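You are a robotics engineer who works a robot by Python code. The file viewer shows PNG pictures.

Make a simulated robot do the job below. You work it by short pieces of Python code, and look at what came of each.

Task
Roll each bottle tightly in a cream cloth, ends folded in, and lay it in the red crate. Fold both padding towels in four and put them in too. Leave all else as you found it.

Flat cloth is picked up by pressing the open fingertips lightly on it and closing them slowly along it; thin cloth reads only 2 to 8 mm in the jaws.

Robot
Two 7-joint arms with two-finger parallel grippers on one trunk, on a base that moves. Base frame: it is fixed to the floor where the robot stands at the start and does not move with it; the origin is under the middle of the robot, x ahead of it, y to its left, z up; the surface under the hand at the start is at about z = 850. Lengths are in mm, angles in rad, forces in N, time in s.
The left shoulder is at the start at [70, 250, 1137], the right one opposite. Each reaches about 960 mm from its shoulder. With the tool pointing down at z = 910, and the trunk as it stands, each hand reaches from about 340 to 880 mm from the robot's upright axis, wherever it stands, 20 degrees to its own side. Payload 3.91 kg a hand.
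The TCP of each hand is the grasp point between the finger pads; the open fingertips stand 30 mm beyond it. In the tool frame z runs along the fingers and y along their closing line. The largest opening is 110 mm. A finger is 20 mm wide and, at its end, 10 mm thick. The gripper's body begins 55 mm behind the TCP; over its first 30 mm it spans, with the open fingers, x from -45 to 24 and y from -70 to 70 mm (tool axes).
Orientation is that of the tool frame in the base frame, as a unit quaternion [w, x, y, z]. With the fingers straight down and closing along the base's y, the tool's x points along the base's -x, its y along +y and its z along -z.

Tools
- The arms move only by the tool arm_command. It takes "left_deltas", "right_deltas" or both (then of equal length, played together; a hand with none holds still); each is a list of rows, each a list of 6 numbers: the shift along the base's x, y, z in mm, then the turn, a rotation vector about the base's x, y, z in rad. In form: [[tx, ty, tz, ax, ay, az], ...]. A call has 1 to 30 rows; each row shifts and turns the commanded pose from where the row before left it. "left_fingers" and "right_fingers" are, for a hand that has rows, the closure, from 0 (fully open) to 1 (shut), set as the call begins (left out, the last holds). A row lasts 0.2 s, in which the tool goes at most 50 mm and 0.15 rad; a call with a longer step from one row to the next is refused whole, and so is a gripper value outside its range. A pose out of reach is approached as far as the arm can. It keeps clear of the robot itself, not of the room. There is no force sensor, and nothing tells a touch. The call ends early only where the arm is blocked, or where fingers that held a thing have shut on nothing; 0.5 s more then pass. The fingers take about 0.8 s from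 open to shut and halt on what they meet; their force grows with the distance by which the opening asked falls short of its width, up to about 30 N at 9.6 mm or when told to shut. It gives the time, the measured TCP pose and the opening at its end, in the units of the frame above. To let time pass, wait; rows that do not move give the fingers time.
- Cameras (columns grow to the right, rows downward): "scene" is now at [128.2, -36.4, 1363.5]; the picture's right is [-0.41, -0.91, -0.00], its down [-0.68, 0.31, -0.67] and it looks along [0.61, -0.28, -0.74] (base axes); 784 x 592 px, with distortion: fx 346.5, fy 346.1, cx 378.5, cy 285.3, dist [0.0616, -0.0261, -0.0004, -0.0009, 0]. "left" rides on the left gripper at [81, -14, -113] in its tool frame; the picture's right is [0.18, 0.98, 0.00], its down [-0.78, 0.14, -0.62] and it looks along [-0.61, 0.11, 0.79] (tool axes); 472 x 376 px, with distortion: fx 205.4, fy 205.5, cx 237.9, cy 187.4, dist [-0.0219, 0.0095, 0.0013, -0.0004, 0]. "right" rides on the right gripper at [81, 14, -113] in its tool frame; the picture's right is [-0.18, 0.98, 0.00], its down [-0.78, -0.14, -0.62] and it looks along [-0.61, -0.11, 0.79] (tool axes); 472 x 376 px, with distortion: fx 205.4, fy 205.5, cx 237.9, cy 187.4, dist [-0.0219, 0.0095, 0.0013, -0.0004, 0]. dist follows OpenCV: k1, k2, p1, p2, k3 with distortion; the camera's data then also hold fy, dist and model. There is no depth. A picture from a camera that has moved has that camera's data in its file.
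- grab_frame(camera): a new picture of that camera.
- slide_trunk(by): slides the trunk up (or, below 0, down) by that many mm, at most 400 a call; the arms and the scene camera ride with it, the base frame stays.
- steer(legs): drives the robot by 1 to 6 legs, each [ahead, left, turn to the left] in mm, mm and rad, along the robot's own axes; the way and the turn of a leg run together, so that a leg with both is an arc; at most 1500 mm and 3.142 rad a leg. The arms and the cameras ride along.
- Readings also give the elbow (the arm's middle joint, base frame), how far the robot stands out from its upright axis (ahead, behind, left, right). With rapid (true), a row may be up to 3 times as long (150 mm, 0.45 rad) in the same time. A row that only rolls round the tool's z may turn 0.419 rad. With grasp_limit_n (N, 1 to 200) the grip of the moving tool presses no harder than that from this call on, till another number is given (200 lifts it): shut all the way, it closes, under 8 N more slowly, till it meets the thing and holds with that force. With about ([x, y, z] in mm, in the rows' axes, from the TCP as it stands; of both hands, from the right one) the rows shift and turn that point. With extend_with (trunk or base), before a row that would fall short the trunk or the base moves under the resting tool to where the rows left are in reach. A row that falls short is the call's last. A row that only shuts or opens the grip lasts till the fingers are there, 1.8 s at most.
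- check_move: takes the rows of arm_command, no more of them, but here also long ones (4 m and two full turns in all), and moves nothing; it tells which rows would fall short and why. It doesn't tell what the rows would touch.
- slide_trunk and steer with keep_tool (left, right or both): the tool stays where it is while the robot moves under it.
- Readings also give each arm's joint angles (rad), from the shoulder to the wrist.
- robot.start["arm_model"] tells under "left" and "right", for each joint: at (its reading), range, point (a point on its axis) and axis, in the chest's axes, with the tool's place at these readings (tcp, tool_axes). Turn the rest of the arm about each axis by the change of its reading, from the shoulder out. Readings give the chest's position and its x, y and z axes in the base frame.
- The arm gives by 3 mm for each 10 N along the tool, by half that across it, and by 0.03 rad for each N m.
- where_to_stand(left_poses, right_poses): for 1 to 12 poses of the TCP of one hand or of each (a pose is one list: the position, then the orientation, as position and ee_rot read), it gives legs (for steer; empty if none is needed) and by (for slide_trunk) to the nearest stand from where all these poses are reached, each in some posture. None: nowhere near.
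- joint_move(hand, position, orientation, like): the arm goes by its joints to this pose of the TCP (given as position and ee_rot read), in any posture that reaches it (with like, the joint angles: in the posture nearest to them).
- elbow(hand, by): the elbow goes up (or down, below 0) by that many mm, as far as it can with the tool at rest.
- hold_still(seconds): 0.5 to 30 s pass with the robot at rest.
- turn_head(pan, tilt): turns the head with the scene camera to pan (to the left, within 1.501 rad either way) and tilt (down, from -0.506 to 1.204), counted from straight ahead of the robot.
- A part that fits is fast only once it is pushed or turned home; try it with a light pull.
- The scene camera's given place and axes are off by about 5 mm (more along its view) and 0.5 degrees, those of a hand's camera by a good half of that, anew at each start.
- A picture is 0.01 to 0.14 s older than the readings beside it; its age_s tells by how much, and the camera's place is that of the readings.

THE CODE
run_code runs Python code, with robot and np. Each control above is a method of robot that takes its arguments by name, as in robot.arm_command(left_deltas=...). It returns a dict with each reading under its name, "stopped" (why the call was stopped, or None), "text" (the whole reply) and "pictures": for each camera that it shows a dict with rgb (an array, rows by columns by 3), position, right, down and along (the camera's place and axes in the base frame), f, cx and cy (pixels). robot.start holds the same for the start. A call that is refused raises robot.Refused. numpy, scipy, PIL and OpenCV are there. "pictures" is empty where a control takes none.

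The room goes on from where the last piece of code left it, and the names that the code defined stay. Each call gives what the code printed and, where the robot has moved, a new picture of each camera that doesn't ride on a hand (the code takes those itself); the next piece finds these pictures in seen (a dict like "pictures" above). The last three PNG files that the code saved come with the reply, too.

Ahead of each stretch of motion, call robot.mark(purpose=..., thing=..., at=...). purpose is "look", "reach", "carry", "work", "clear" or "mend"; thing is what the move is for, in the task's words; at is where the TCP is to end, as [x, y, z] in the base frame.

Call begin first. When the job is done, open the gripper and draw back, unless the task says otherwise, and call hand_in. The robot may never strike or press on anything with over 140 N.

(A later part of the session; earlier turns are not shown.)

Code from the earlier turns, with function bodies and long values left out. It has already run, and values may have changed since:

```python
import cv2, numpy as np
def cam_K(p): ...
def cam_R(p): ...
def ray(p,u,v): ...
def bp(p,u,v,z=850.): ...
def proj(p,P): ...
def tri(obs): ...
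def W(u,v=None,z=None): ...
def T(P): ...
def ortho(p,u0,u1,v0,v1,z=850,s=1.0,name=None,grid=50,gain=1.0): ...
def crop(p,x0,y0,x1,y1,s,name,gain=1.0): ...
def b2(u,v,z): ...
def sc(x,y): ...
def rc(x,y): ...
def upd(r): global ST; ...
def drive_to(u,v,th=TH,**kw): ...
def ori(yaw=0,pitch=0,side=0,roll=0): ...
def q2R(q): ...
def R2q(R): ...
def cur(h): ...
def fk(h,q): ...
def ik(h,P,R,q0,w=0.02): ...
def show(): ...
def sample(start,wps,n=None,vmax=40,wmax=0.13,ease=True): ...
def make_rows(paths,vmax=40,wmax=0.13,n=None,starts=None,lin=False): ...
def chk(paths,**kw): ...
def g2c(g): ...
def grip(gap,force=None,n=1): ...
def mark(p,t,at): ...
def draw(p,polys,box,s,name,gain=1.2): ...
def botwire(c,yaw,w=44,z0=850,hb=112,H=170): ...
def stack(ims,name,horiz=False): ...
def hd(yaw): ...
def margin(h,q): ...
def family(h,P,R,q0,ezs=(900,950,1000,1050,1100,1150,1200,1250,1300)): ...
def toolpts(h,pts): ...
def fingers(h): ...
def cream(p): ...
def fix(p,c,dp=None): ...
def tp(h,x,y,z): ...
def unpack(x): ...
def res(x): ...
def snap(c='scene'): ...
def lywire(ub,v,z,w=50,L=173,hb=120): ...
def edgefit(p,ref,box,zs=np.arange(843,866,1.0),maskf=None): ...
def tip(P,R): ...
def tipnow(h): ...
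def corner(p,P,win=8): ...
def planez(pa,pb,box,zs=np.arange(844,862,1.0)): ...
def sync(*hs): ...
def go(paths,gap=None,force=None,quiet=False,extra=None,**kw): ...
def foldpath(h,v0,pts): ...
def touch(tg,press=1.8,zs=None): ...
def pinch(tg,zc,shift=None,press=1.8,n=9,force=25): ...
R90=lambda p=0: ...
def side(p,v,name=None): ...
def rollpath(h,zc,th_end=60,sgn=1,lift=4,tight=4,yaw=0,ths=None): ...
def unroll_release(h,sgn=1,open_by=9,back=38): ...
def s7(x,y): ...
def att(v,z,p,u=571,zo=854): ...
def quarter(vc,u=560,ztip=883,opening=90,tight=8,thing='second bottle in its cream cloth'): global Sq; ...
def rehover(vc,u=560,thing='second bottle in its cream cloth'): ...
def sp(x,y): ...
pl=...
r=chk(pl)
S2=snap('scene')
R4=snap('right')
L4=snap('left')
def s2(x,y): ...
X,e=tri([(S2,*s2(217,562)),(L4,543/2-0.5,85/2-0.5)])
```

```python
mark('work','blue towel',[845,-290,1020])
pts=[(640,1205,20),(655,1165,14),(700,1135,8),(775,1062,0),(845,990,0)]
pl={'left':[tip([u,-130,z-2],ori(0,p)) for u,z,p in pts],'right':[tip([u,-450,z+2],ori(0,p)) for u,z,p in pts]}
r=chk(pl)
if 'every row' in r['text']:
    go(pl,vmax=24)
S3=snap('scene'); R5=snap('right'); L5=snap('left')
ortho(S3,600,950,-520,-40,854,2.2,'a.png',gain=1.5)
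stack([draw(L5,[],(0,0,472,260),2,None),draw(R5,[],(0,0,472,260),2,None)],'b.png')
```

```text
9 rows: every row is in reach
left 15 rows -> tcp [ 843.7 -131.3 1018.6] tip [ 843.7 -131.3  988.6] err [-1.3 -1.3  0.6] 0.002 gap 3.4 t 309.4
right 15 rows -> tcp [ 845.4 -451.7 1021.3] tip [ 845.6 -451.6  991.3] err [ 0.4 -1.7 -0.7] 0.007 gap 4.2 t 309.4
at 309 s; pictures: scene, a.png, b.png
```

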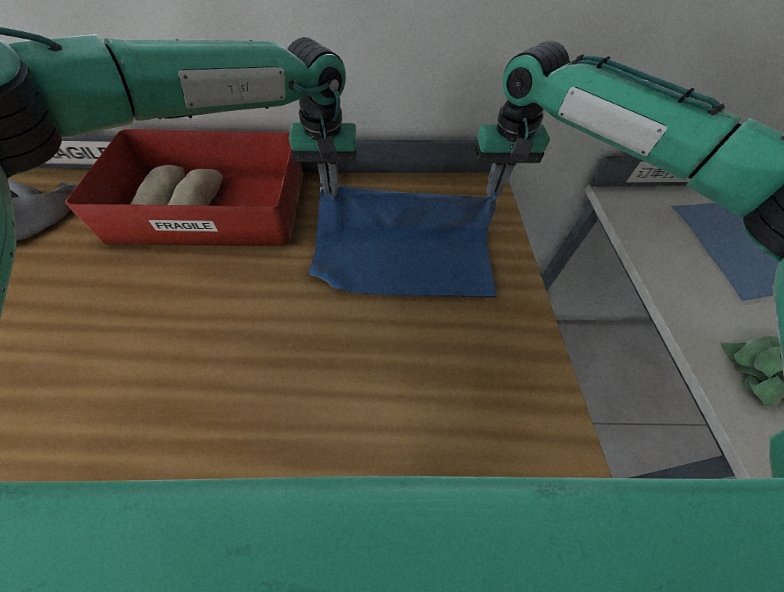

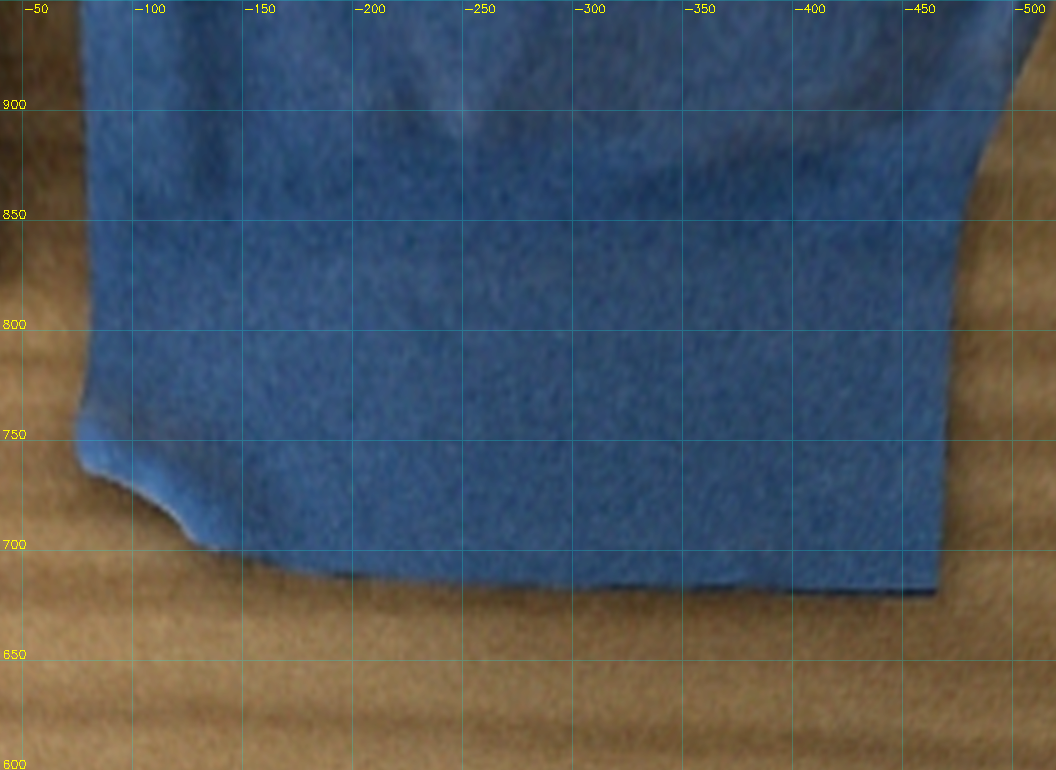

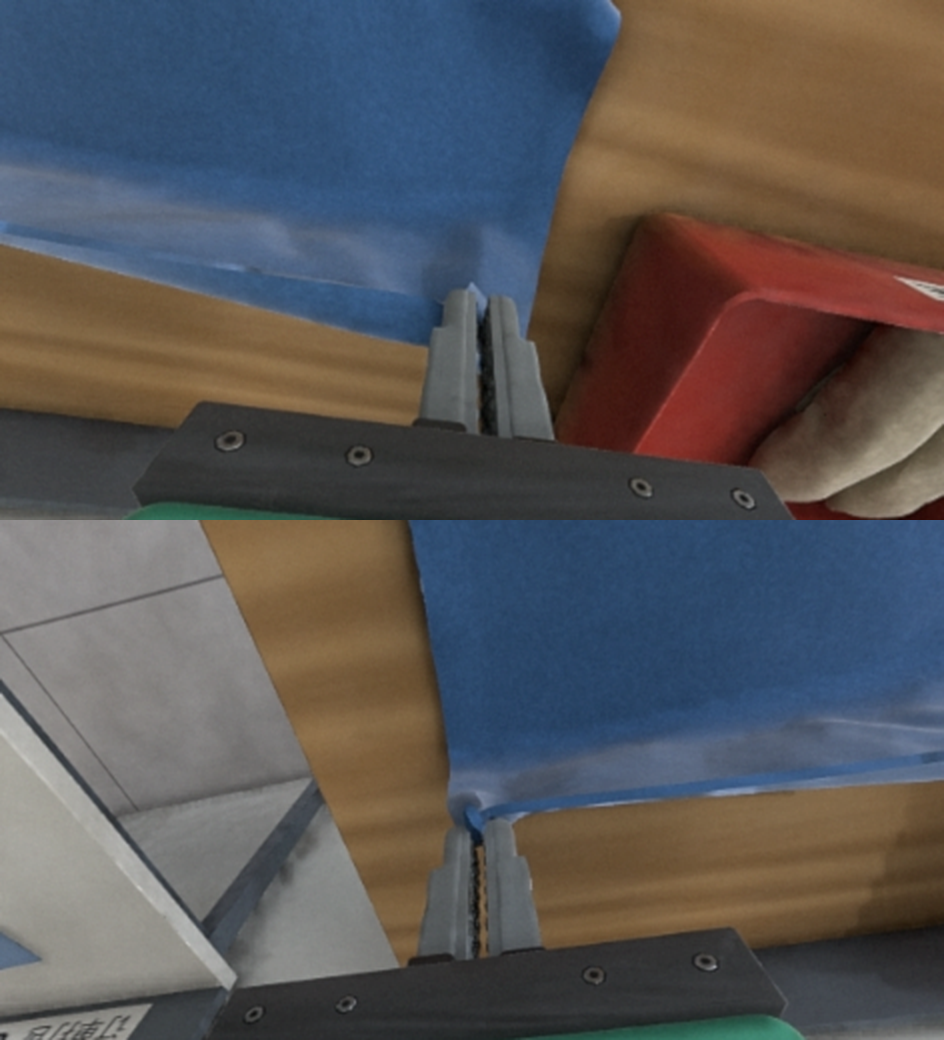

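```python
Ss=[snap('scene') for i in range(4)]
Sm=dict(Ss[0]); Sm['rgb']=np.mean([s['rgb'] for s in Ss],0).astype(np.uint8)
crop(Sm,295,240,375,305,10,'a.png',2.0)
crop(S2,280,220,360,290,10,'b.png',2.0)
crop(L5,230,0,350,90,6,'c.png',1.4)
```

```text
at 309 s; pictures: a.png, b.png, c.png
```

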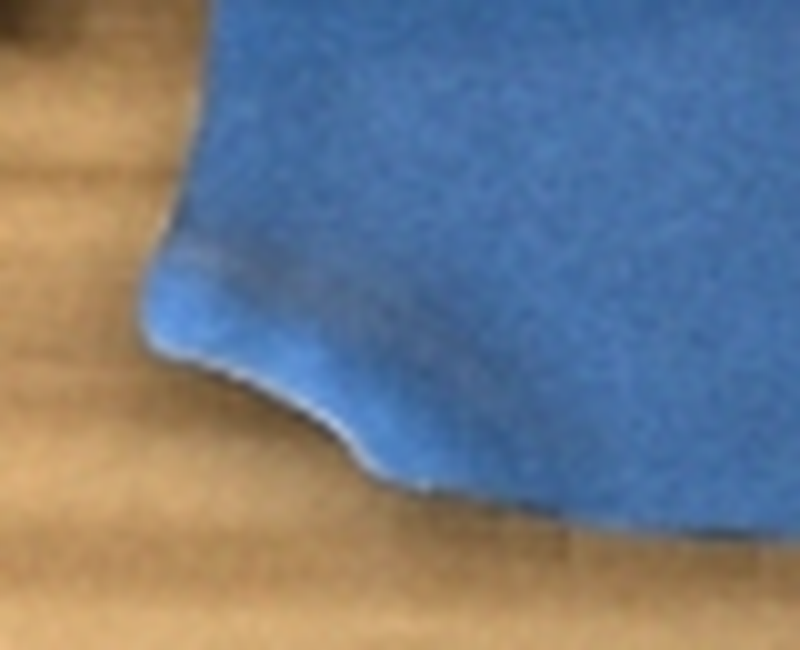

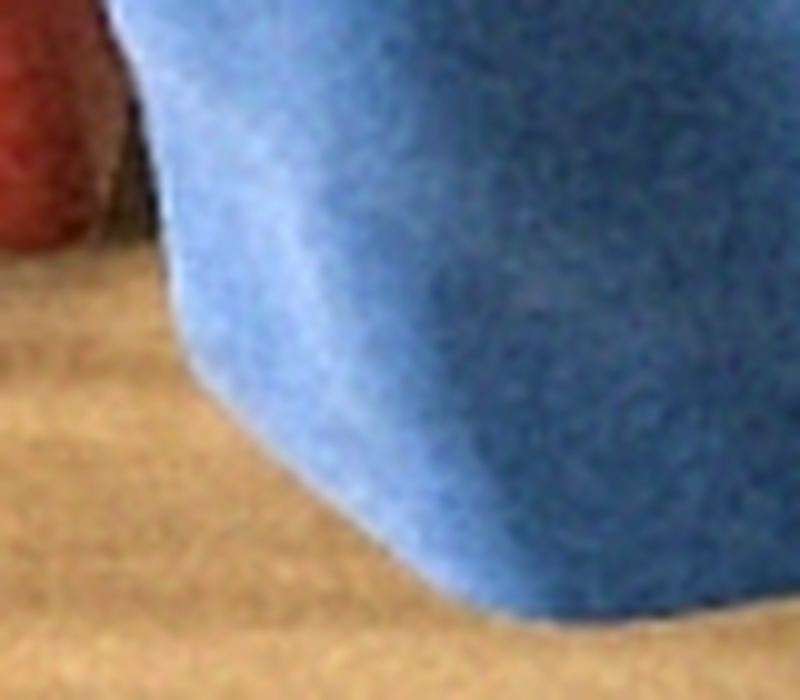

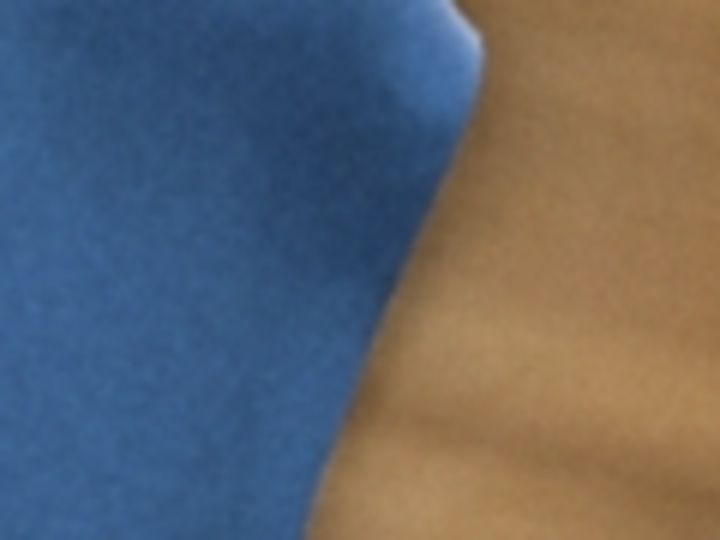

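```python
mark('work','blue towel',[970,-315,1060])
pts=[(905,1012,10,-8),(982,1030,22,-26)]
pl={'left':[tip([u,-130+dv,z-2],ori(0,p)) for u,z,p,dv in pts],'right':[tip([u,-450+dv,z+2],ori(0,p)) for u,z,p,dv in pts]}
r=chk(pl)
if 'every row' in r['text']:
    go(pl,vmax=24)
def snapm(c='scene',n=4):
    Ss=[snap(c) for i in range(n)]
    Sm=dict(Ss[0]); Sm['rgb']=np.mean([s['rgb'] for s in Ss],0).astype(np.uint8); return Sm
S4=snapm()
ortho(S4,650,1000,-540,-60,854,2.2,'a.png',gain=1.5)
```

```text
4 rows: every row is in reach
left 6 rows -> tcp [ 969.3 -157.6 1056.3] tip [ 980.4 -157.6 1028.4] err [-1.4 -1.6  0.5] 0.007 gap 3.4 t 311.2
right 6 rows -> tcp [ 971.6 -477.2 1059.3] tip [ 982.9 -477.1 1031.5] err [ 0.8 -1.2 -0.5] 0.004 gap 4.2 t 311.2
at 312 s; pictures: scene, a.png
```

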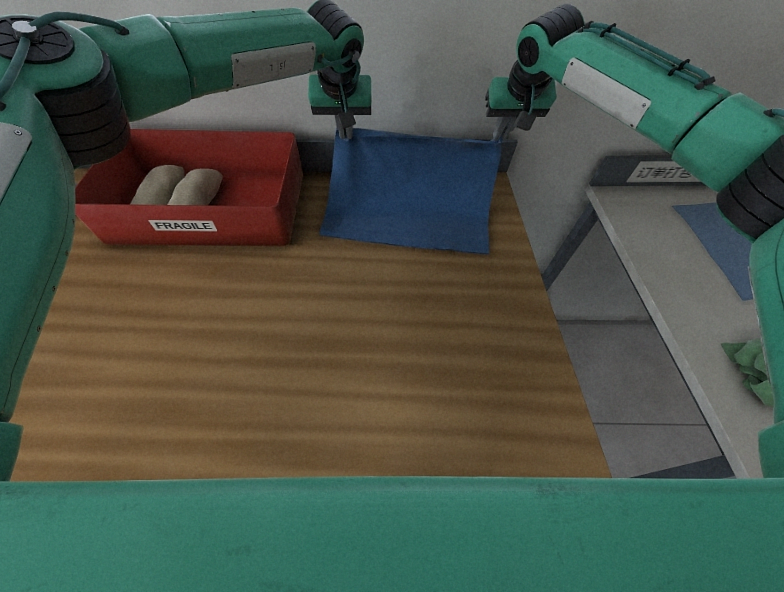

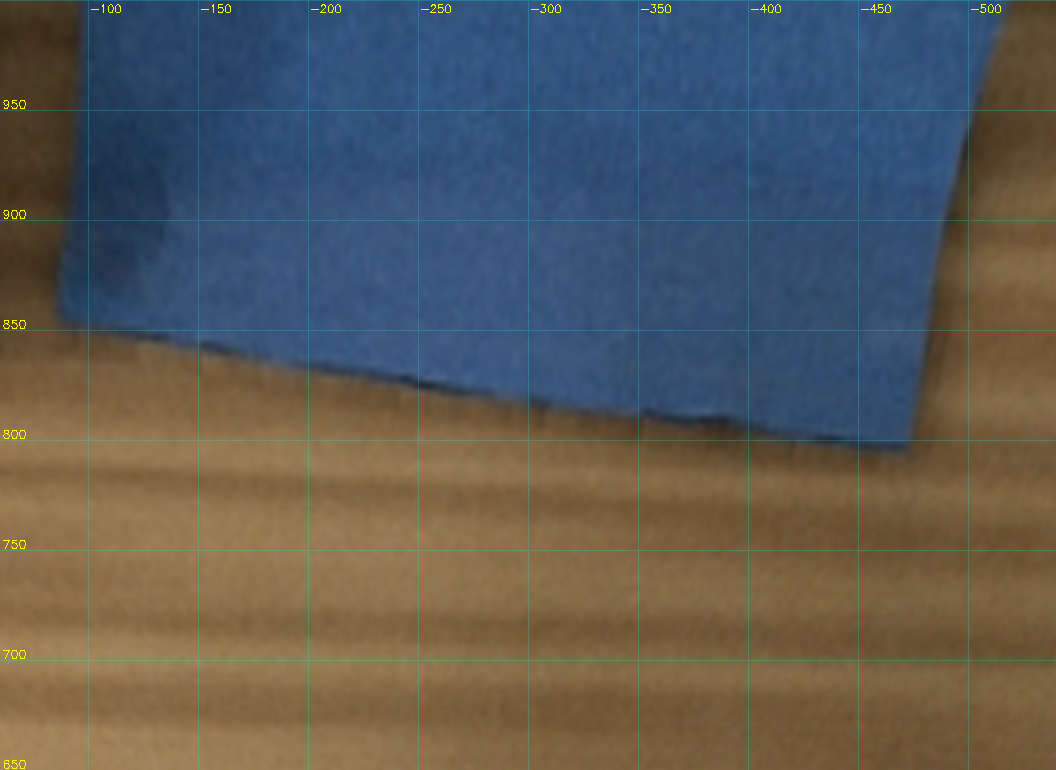

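```python
R6=snapm('right'); L6=snapm('left')
stack([draw(L6,[],(100,60,340,240),4,None),draw(R6,[],(140,60,380,240),4,None)],'b.png')
crop(S4,310,100,530,170,5,'a.png',2.0)
crop(S3,300,160,520,230,5,'c.png',2.0)
```

```text
at 312 s; pictures: b.png, a.png, c.png
```

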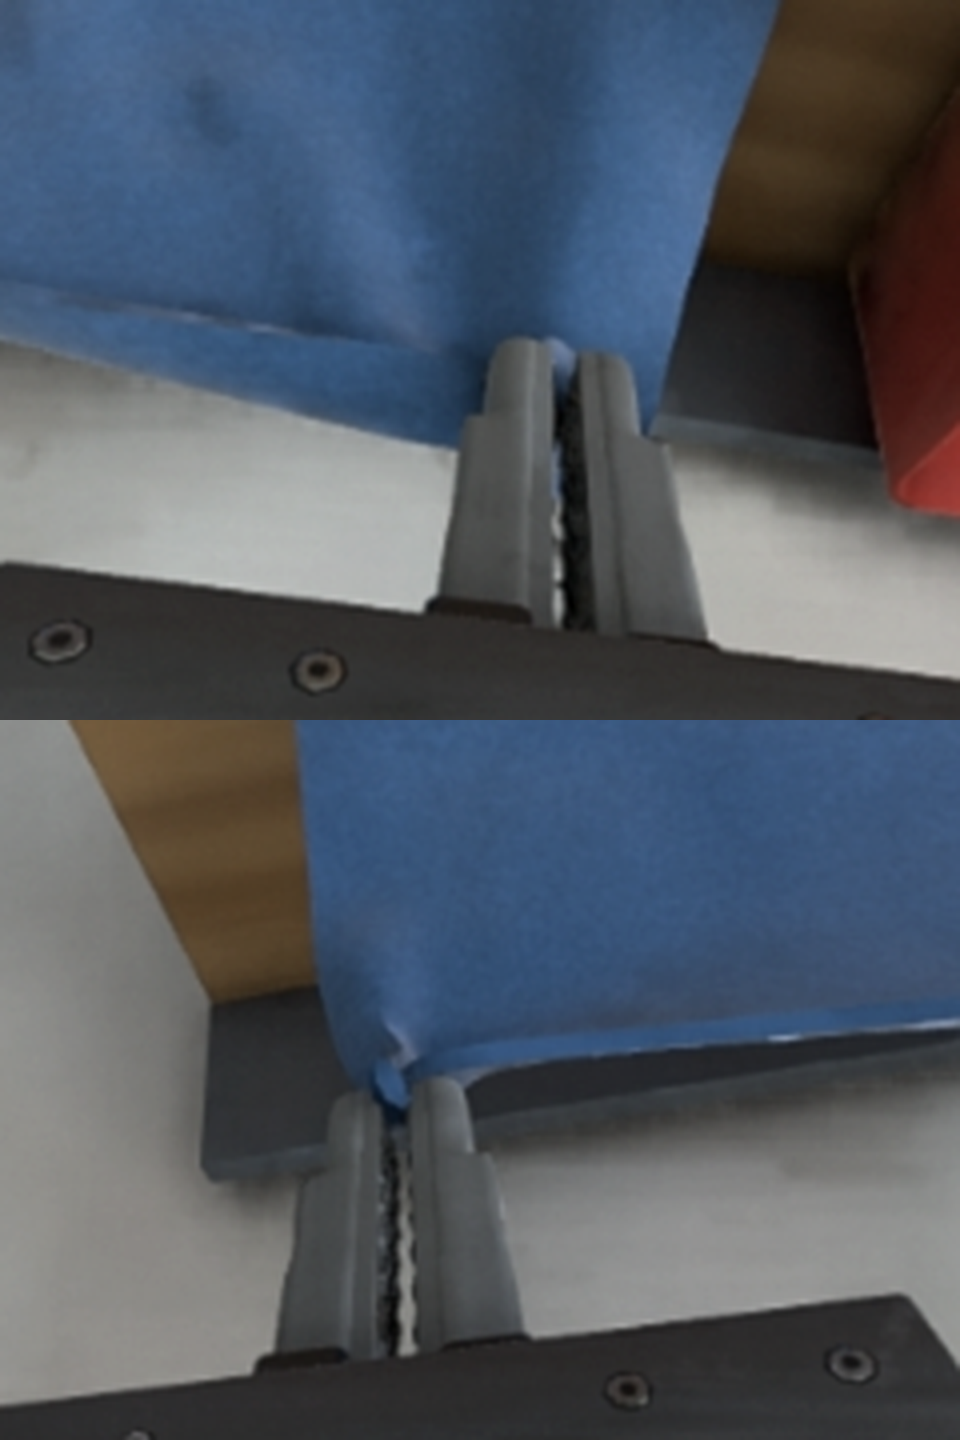

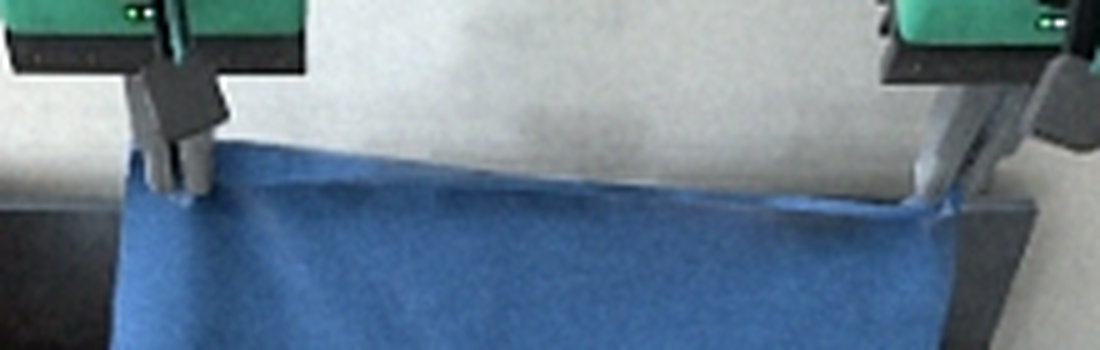

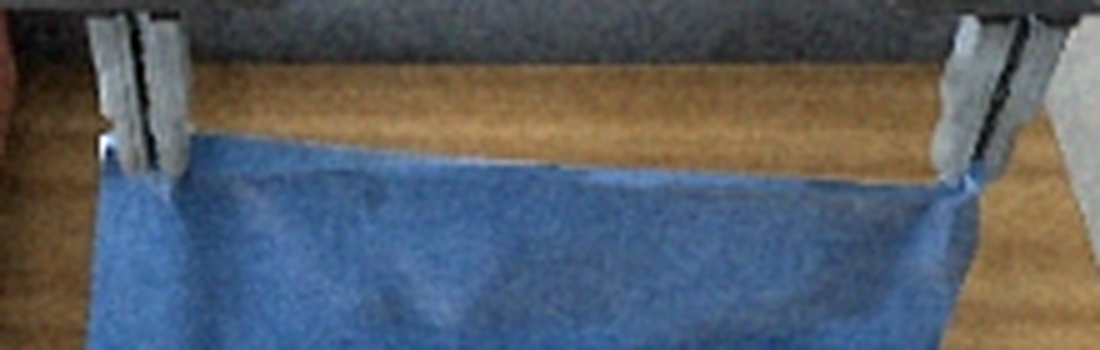

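```python
C=np.array([855,-87.]);D=np.array([796,-473.]); e=(C-D)/np.linalg.norm(C-D); nn=np.array([e[1],-e[0]]); yaw=-np.degrees(np.arctan2(e[0],e[1])); print(e,nn,yaw)
PL=C-37*e; PR=D+33*e
mark('work','blue towel',[850,-285,905])
pts=[(148,128,16,0.55),(118,84,12,0.9),(72,52,10,1),(36,34,10,1)]
pl={'left':[tip([*(PL+d*nn+(1-k)*np.array([-8,-10])),850+z],ori(yaw*k,p)) for d,z,p,k in pts],'right':[tip([*(PR+d*nn+(1-k)*np.array([25,-12])),855+z],ori(yaw*k,p)) for d,z,p,k in pts]}
for a,b in zip(pl['left'],pl['right']): print((a[0]+30*a[1][:,2]).round(),(b[0]+30*b[1][:,2]).round(),np.linalg.norm(a[0]-b[0]).round())
r=chk(pl)
if 'every row' in r['text']:
    go(pl,vmax=24)
S5=snapm();R7=snapm('right'); L7=snapm('left')
ortho(S5,740,1080,-540,-40,856,2.2,'a.png',gain=1.6)
stack([draw(L7,[],(0,0,472,230),2,None),draw(R7,[],(0,0,472,230),2,None)],'b.png')
```

```text
[0.15109491 0.98851926] [ 0.98851926 -0.15109491] -8.690383678625535
[ 992. -150.  978.] [ 959. -468.  983.] 320.0
[ 965. -142.  934.] [ 920. -459.  939.] 320.0
[ 921. -134.  902.] [ 872. -451.  907.] 321.0
[ 885. -129.  884.] [ 837. -446.  889.] 321.0
6 rows: every row is in reach
left 9 rows -> tcp [ 879.5 -129.2  914.1] tip [ 884.7 -130.1  884.6] err [-0.4 -1.   0.6] 0.004 gap 3.4 t 314.5
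right 9 rows -> tcp [ 831.8 -446.3  918.2] tip [ 837.  -446.8  888.7] err [ 0.4 -1.2 -0.3] 0.008 gap 4.2 t 314.5
at 315 s; pictures: scene, a.png, b.png
```

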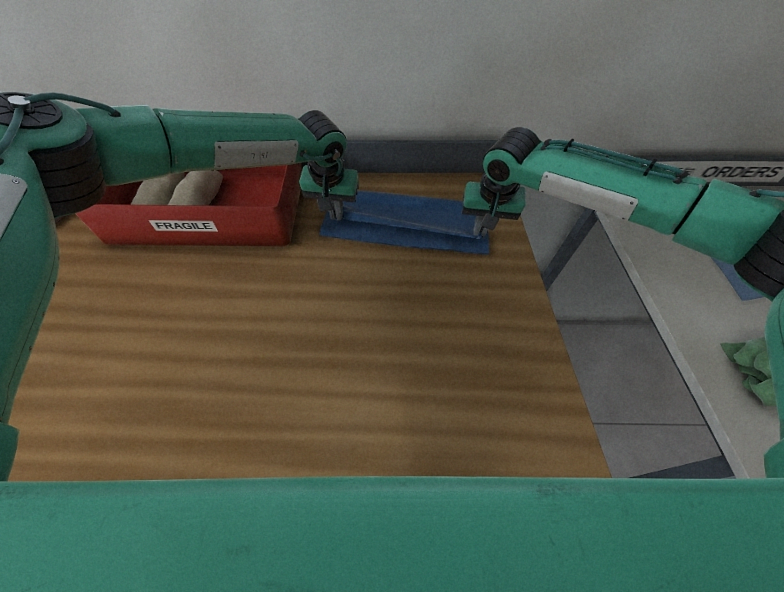

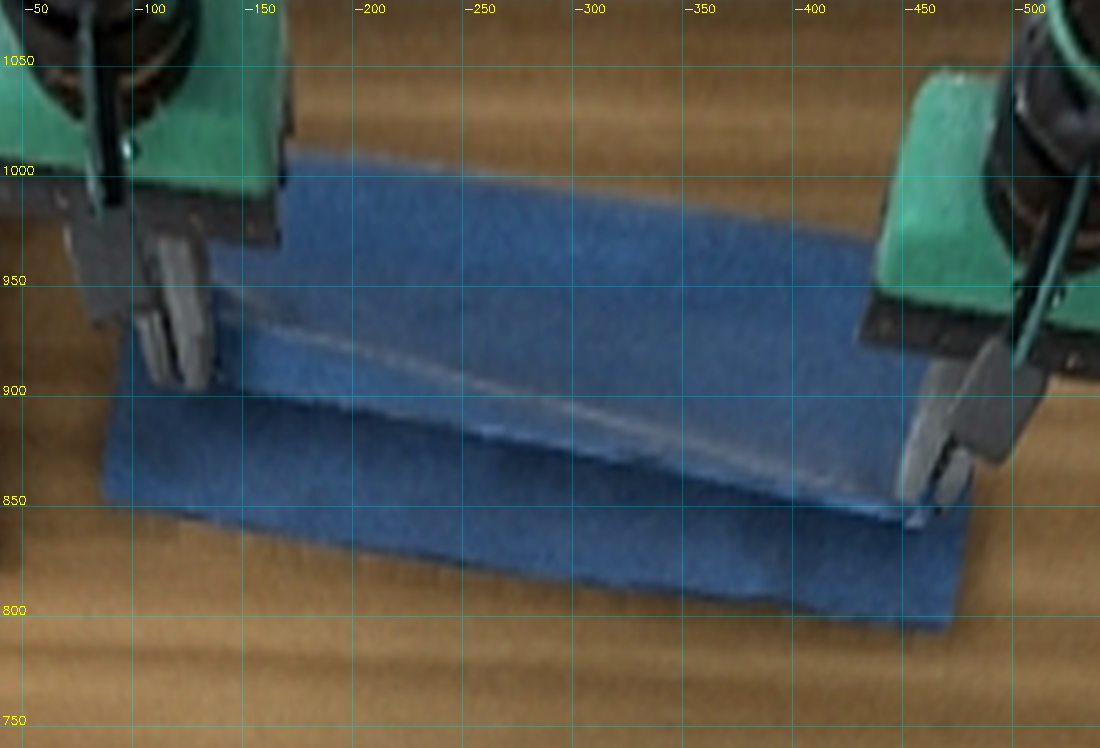

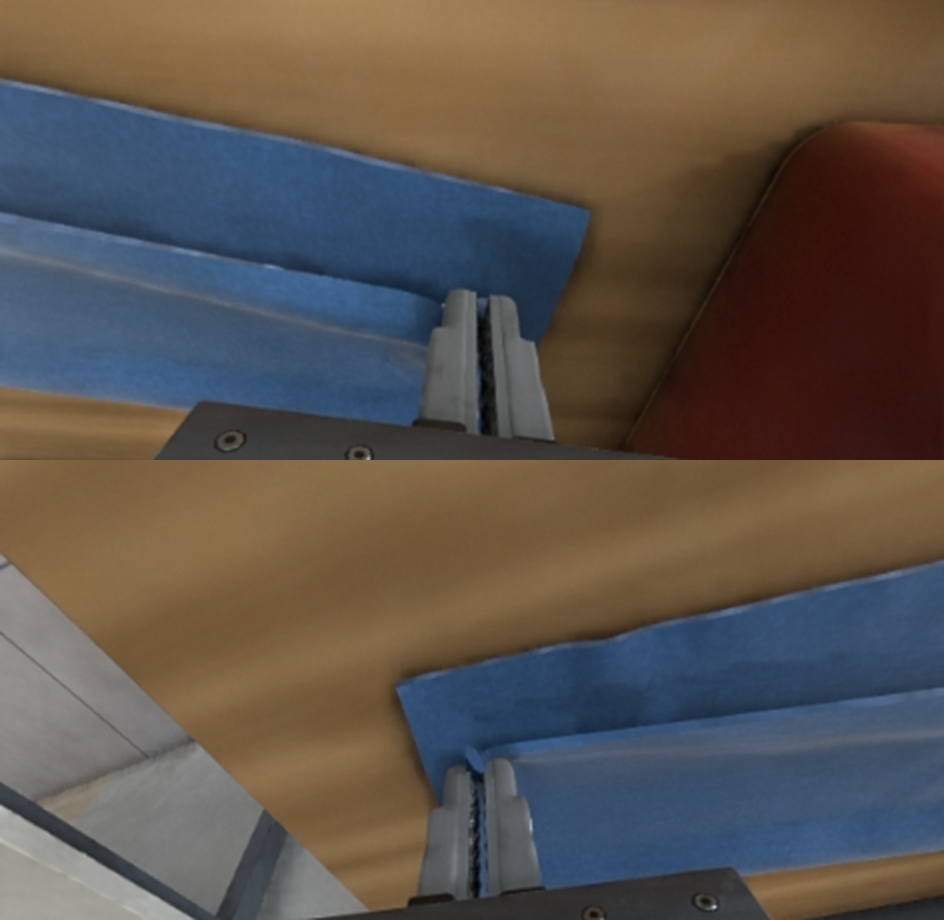

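```python
C=T(bp(L7,590/2-.5,211/2-.5,852))[:2]; D=T(bp(R7,396/2-.5,(687-460)/2-.5,857))[:2]; print(C,D,np.linalg.norm(C-D))
e=(C-D)/np.linalg.norm(C-D); nn=np.array([e[1],-e[0]]); yaw=-np.degrees(np.arctan2(e[0],e[1]))
m=(np.linalg.norm(C-D)-322)/2
PL=C-m*e; PR=D+m*e
mark('work','blue towel',[*((PL+PR)/2+10*nn),895])
pl={'left':[tip([*(PL+18*nn),874],ori(yaw,6)),tip([*(PL+8*nn),863],ori(yaw,3))],'right':[tip([*(PR+22*nn),879],ori(yaw,6)),tip([*(PR+13*nn),868],ori(yaw,3))]}
go(pl,vmax=12)
mark('clear','blue towel',[*((PL+PR)/2),950])
go({'left':[tip([*(PL+8*nn+14*e),865],ori(yaw,3))],'right':[tip([*(PR+13*nn-14*e),870],ori(yaw,3))]},gap={'left':34,'right':34},n=3,quiet=True)
go({'left':[tip([*(PL+8*nn+18*e),905],ori(yaw,0))],'right':[tip([*(PR+13*nn-18*e),910],ori(yaw,0))]},vmax=20)
S5=snapm();R7=snapm('right'); L7=snapm('left')
ortho(S5,740,1080,-540,-40,856,2.2,'a.png',gain=1.6)
stack([draw(L7,[],(0,0,472,230),2,None),draw(R7,[],(0,0,472,230),2,None)],'b.png')
```

```text
[855.8418548  -87.78789583] [ 801.65576772 -469.14803123] 385.1904527739074
left 3 rows -> tcp [ 857.2 -121.   893.8] tip [ 858.9 -121.3  863.8] err [-0.5 -1.   0.8] 0.005 gap 3.4 t 316.1
right 3 rows -> tcp [ 817.2 -440.6  898.1] tip [ 818.9 -440.8  868.2] err [-0.2 -1.1  0.1] 0.007 gap 4.2 t 316.1
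left 3 rows -> tcp [ 861.3 -103.8  935.3] tip [ 861.5 -103.9  905.3] err [-0.5 -1.5  0.3] 0.004 gap 34.3 t 318.2
right 3 rows -> tcp [ 816.4 -459.5  939.6] tip [ 816.5 -459.4  909.6] err [-0.1 -2.  -0.4] 0.005 gap 34.1 t 318.2
at 318 s; pictures: scene, a.png, b.png
```

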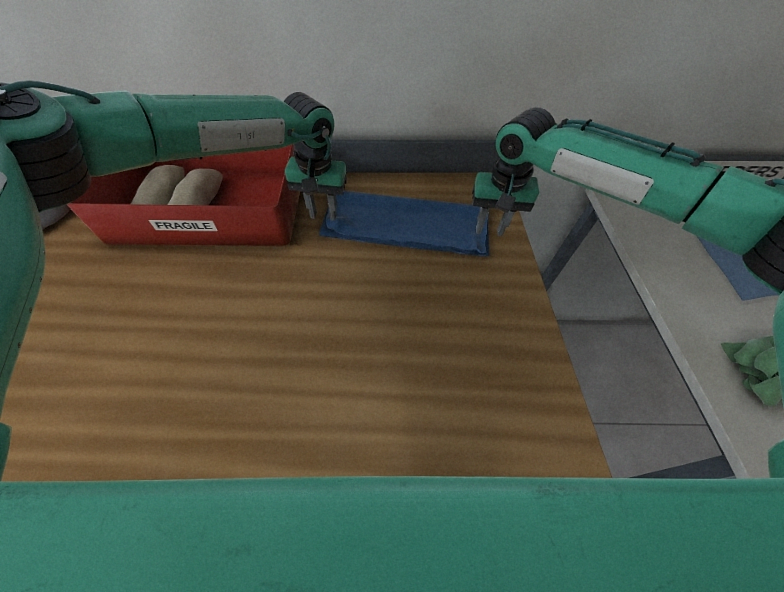

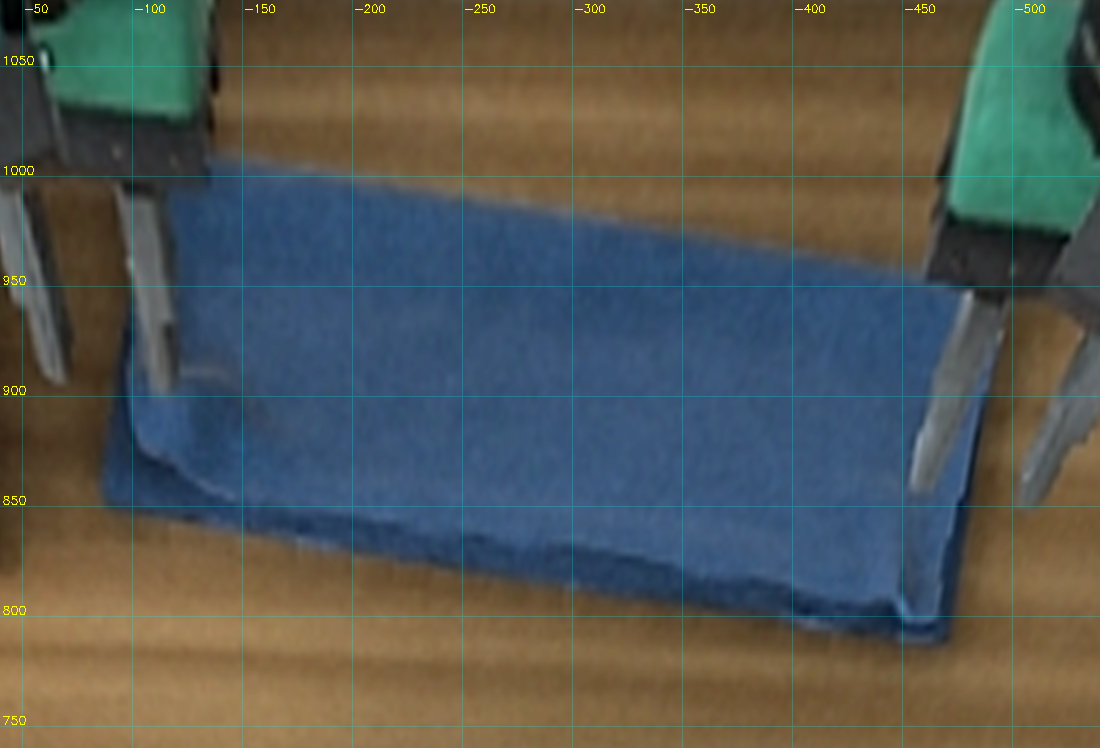

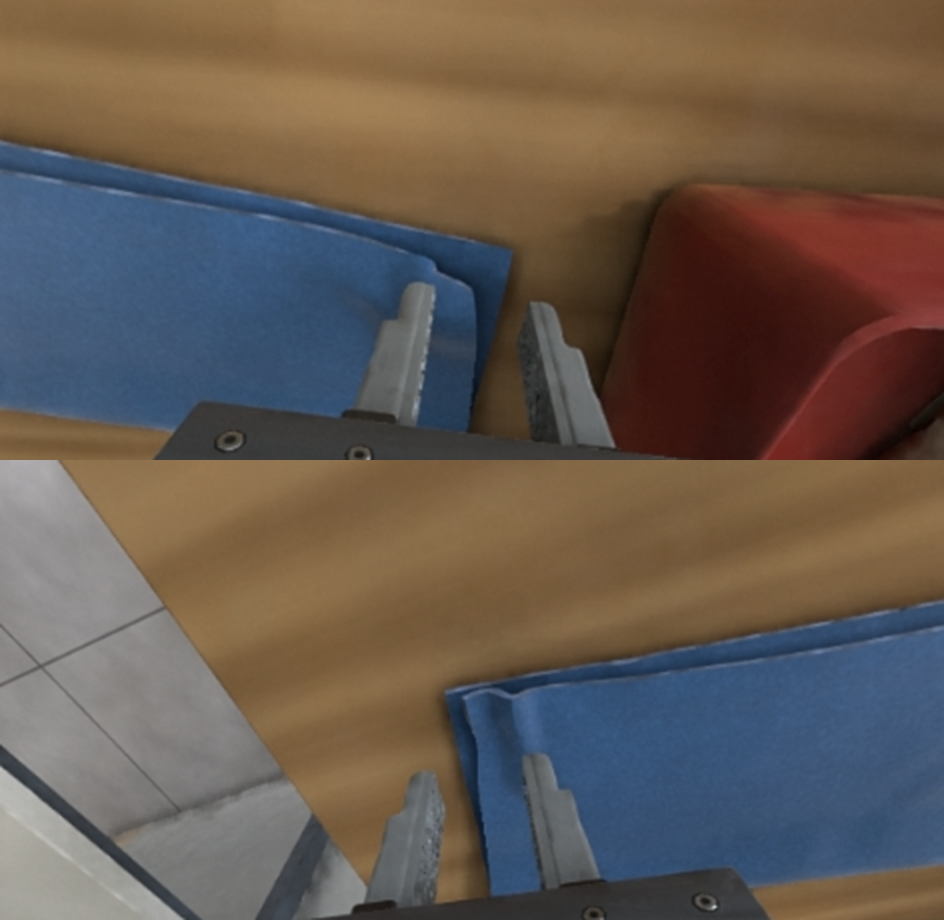

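```python
crop(L7,170,100,280,220,8,'b.png',1.6)
crop(S5,310,200,360,250,16,'a.png',2.2)
ortho(L7,830,930,-180,-70,858,8,'c.png',gain=1.5,grid=10)
```

```text
at 318 s; pictures: b.png, a.png, c.png
```

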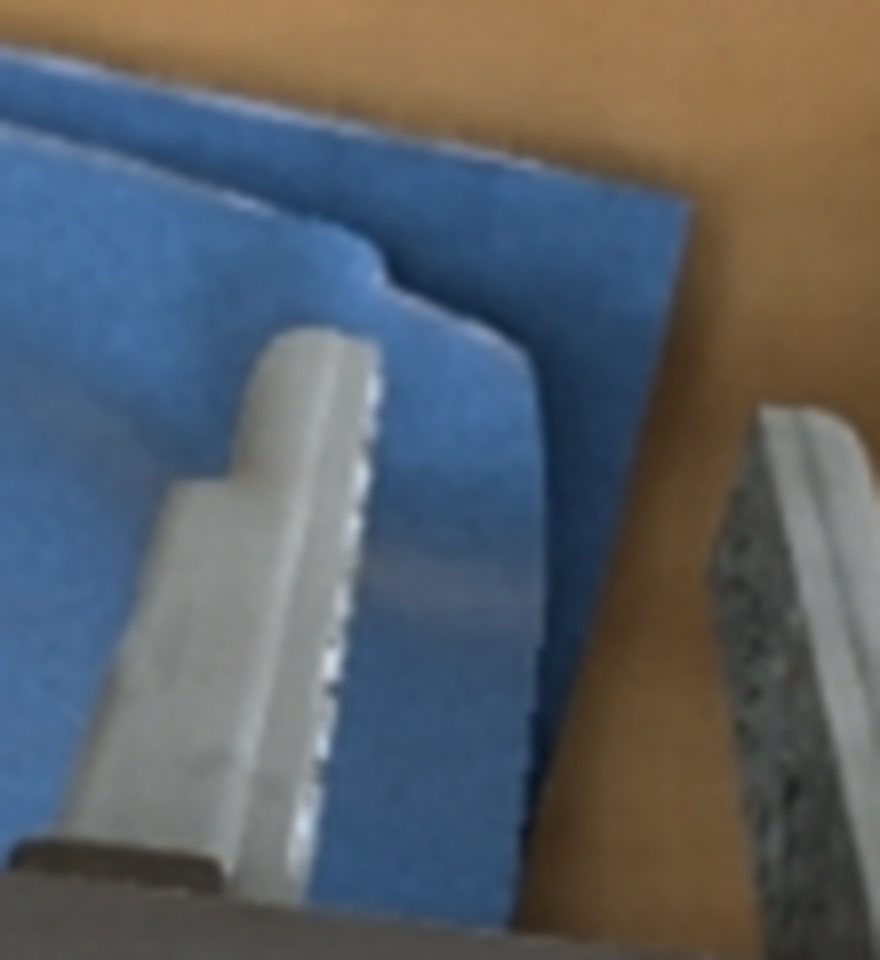

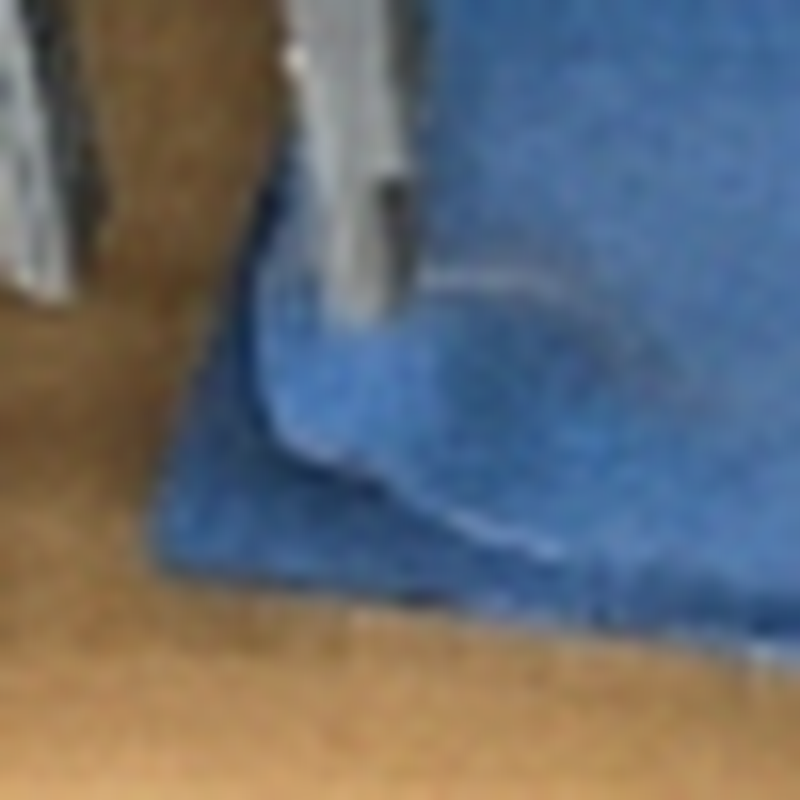

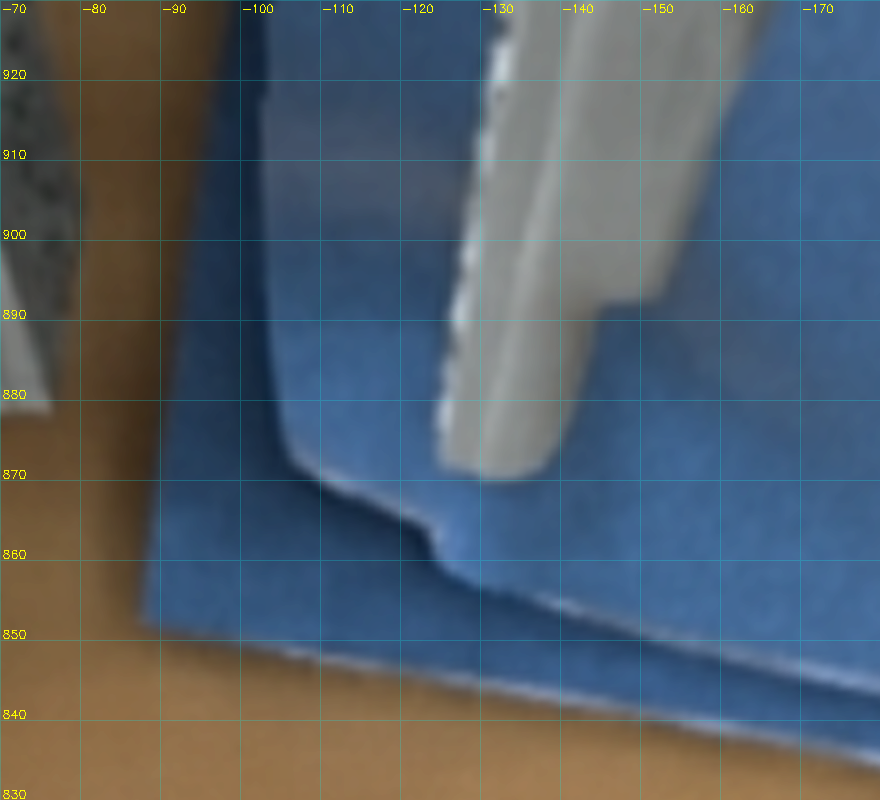

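```python
C=T(bp(L7,513/2-.5,250/2-.5,852))[:2]; D=T(bp(R7,445/2-.5,(691-460)/2-.5,857))[:2]; print(C,D,np.linalg.norm(C-D))
e=(C-D)/np.linalg.norm(C-D); nn=np.array([e[1],-e[0]]); yaw=-np.degrees(np.arctan2(e[0],e[1])); M=(C+D)/2+80*nn; print(M,yaw)
mark('reach','blue towel',[*M,915])
pl={'left':[tip([*(M+100*e-15*nn),925],ori(yaw)),tip([*M,895],ori(yaw))],'right':[tip([770,-490,965],ori(-4)),tip([690,-510,1010],ori(0))]}
r=chk(pl)
if 'every row' in r['text']:
    go(pl,gap={'left':84},vmax=35)
S6=snapm(); L8=snapm('left')
ortho(S6,740,1080,-540,-40,856,2.2,'a.png',gain=1.6)
ortho(L8,740,1080,-540,-40,854,2.2,'b.png',gain=1.3)
```

```text
[854.20794304 -86.98967456] [ 792.42233052 -467.77562703] 385.7659958001855
[ 902.28237736 -290.19572674] -9.21638352822805
6 rows: every row is in reach
left 6 rows -> tcp [ 904.  -291.3  923.9] tip [ 904.  -291.3  893.9] err [ 1.8 -1.1 -1.1] 0.007 gap 83.7 t 320.0
right 6 rows -> tcp [ 690.9 -511.  1039.6] tip [ 691.  -510.9 1009.6] err [ 0.9 -1.  -0.4] 0.006 gap 34.1 t 320.0
at 320 s; pictures: scene, a.png, b.png
```

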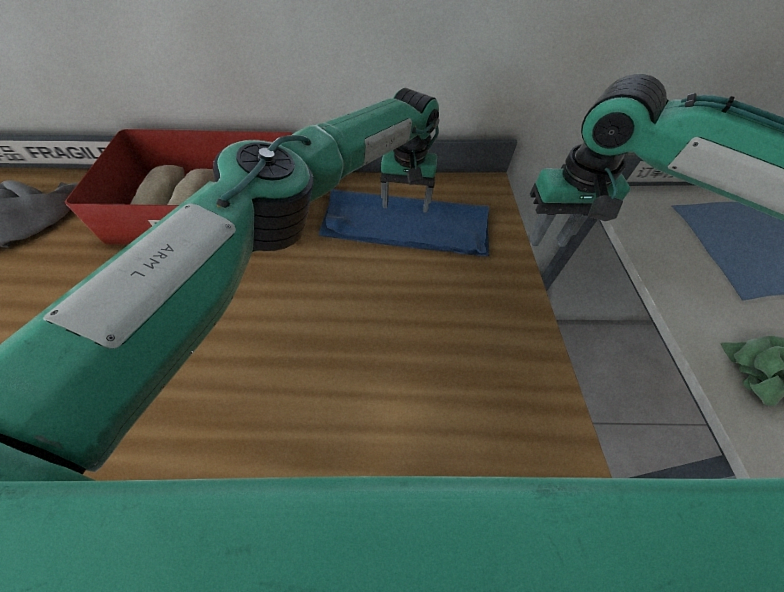

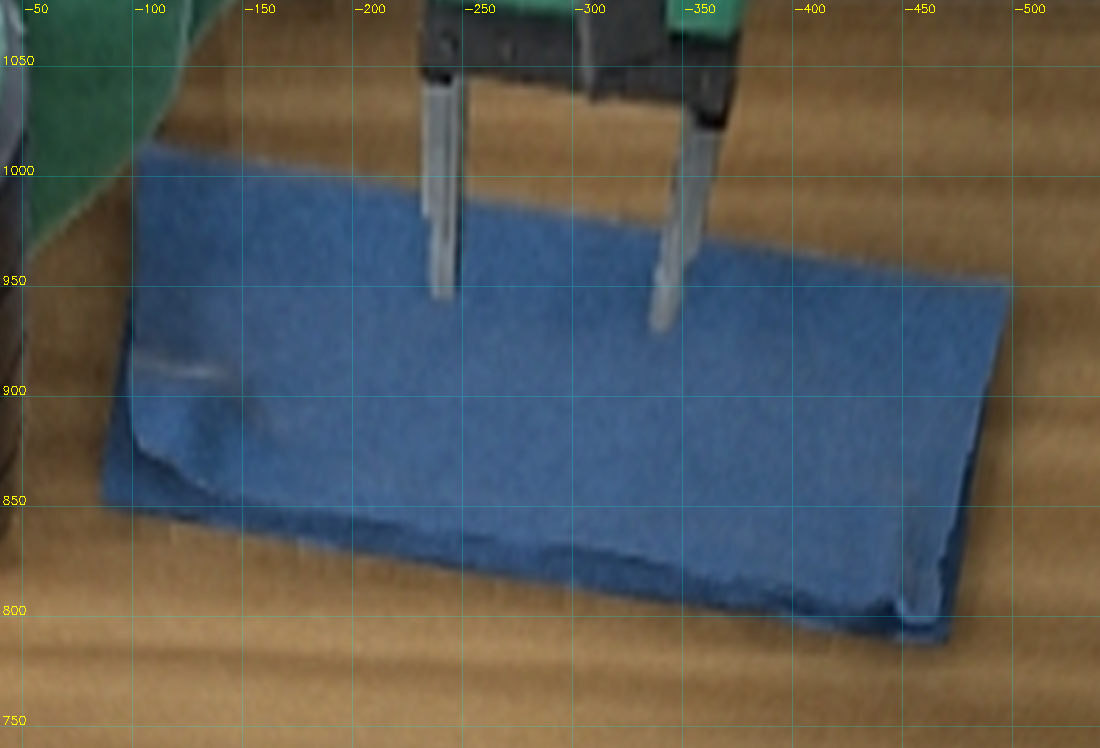

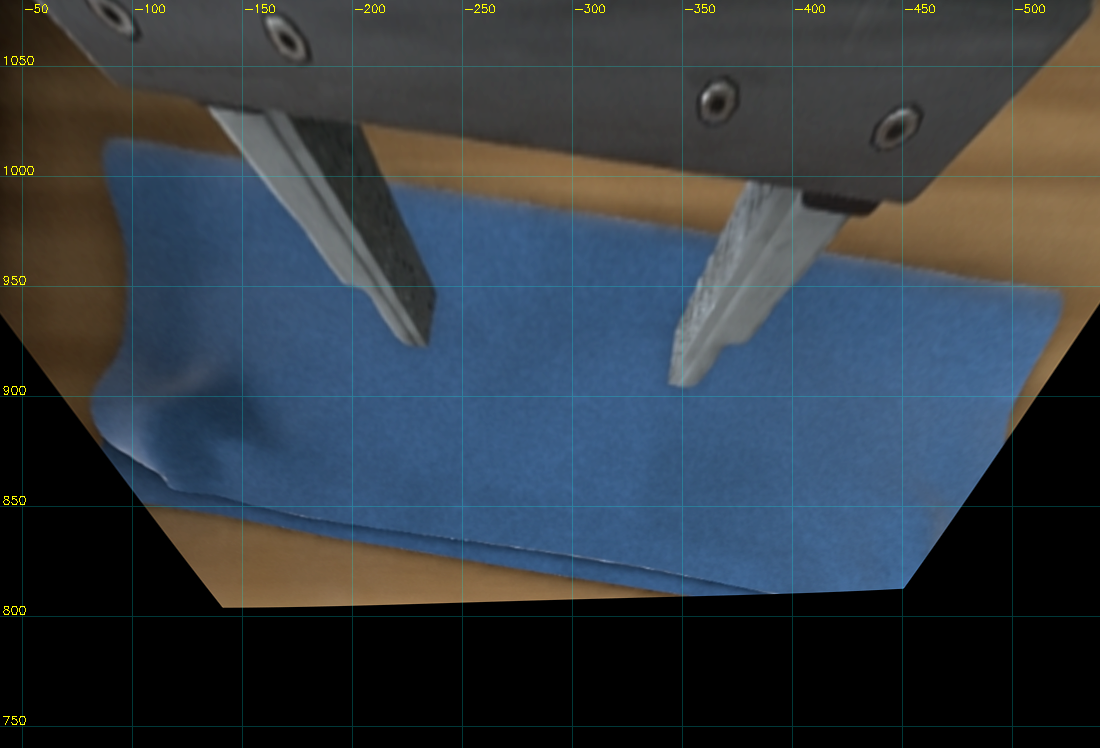

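```python
Rm=ori(-9)
mark('work','blue towel',[896,-288,885])
go({'left':[tip([896,-288,864],Rm)]},vmax=18,quiet=True)
tg={'left':(896,-288,Rm)}
zc=touch(tg,zs={'left':856})
pinch(tg,zc,press=1.5,n=12)
S6=snapm(); L8=snapm('left')
ortho(S6,740,1080,-540,-40,856,2.2,'a.png',gain=1.6)
draw(L8,[],(0,0,472,230),2.4,'b.png')
```

```text
contact {'left': 856.0} cmd {'left': 853.5}
slow {'left': 14.8}
{'left': (12.2, array([ 895.5, -289.3,  886.5]))} None
at 330 s; pictures: scene, a.png, b.png
```

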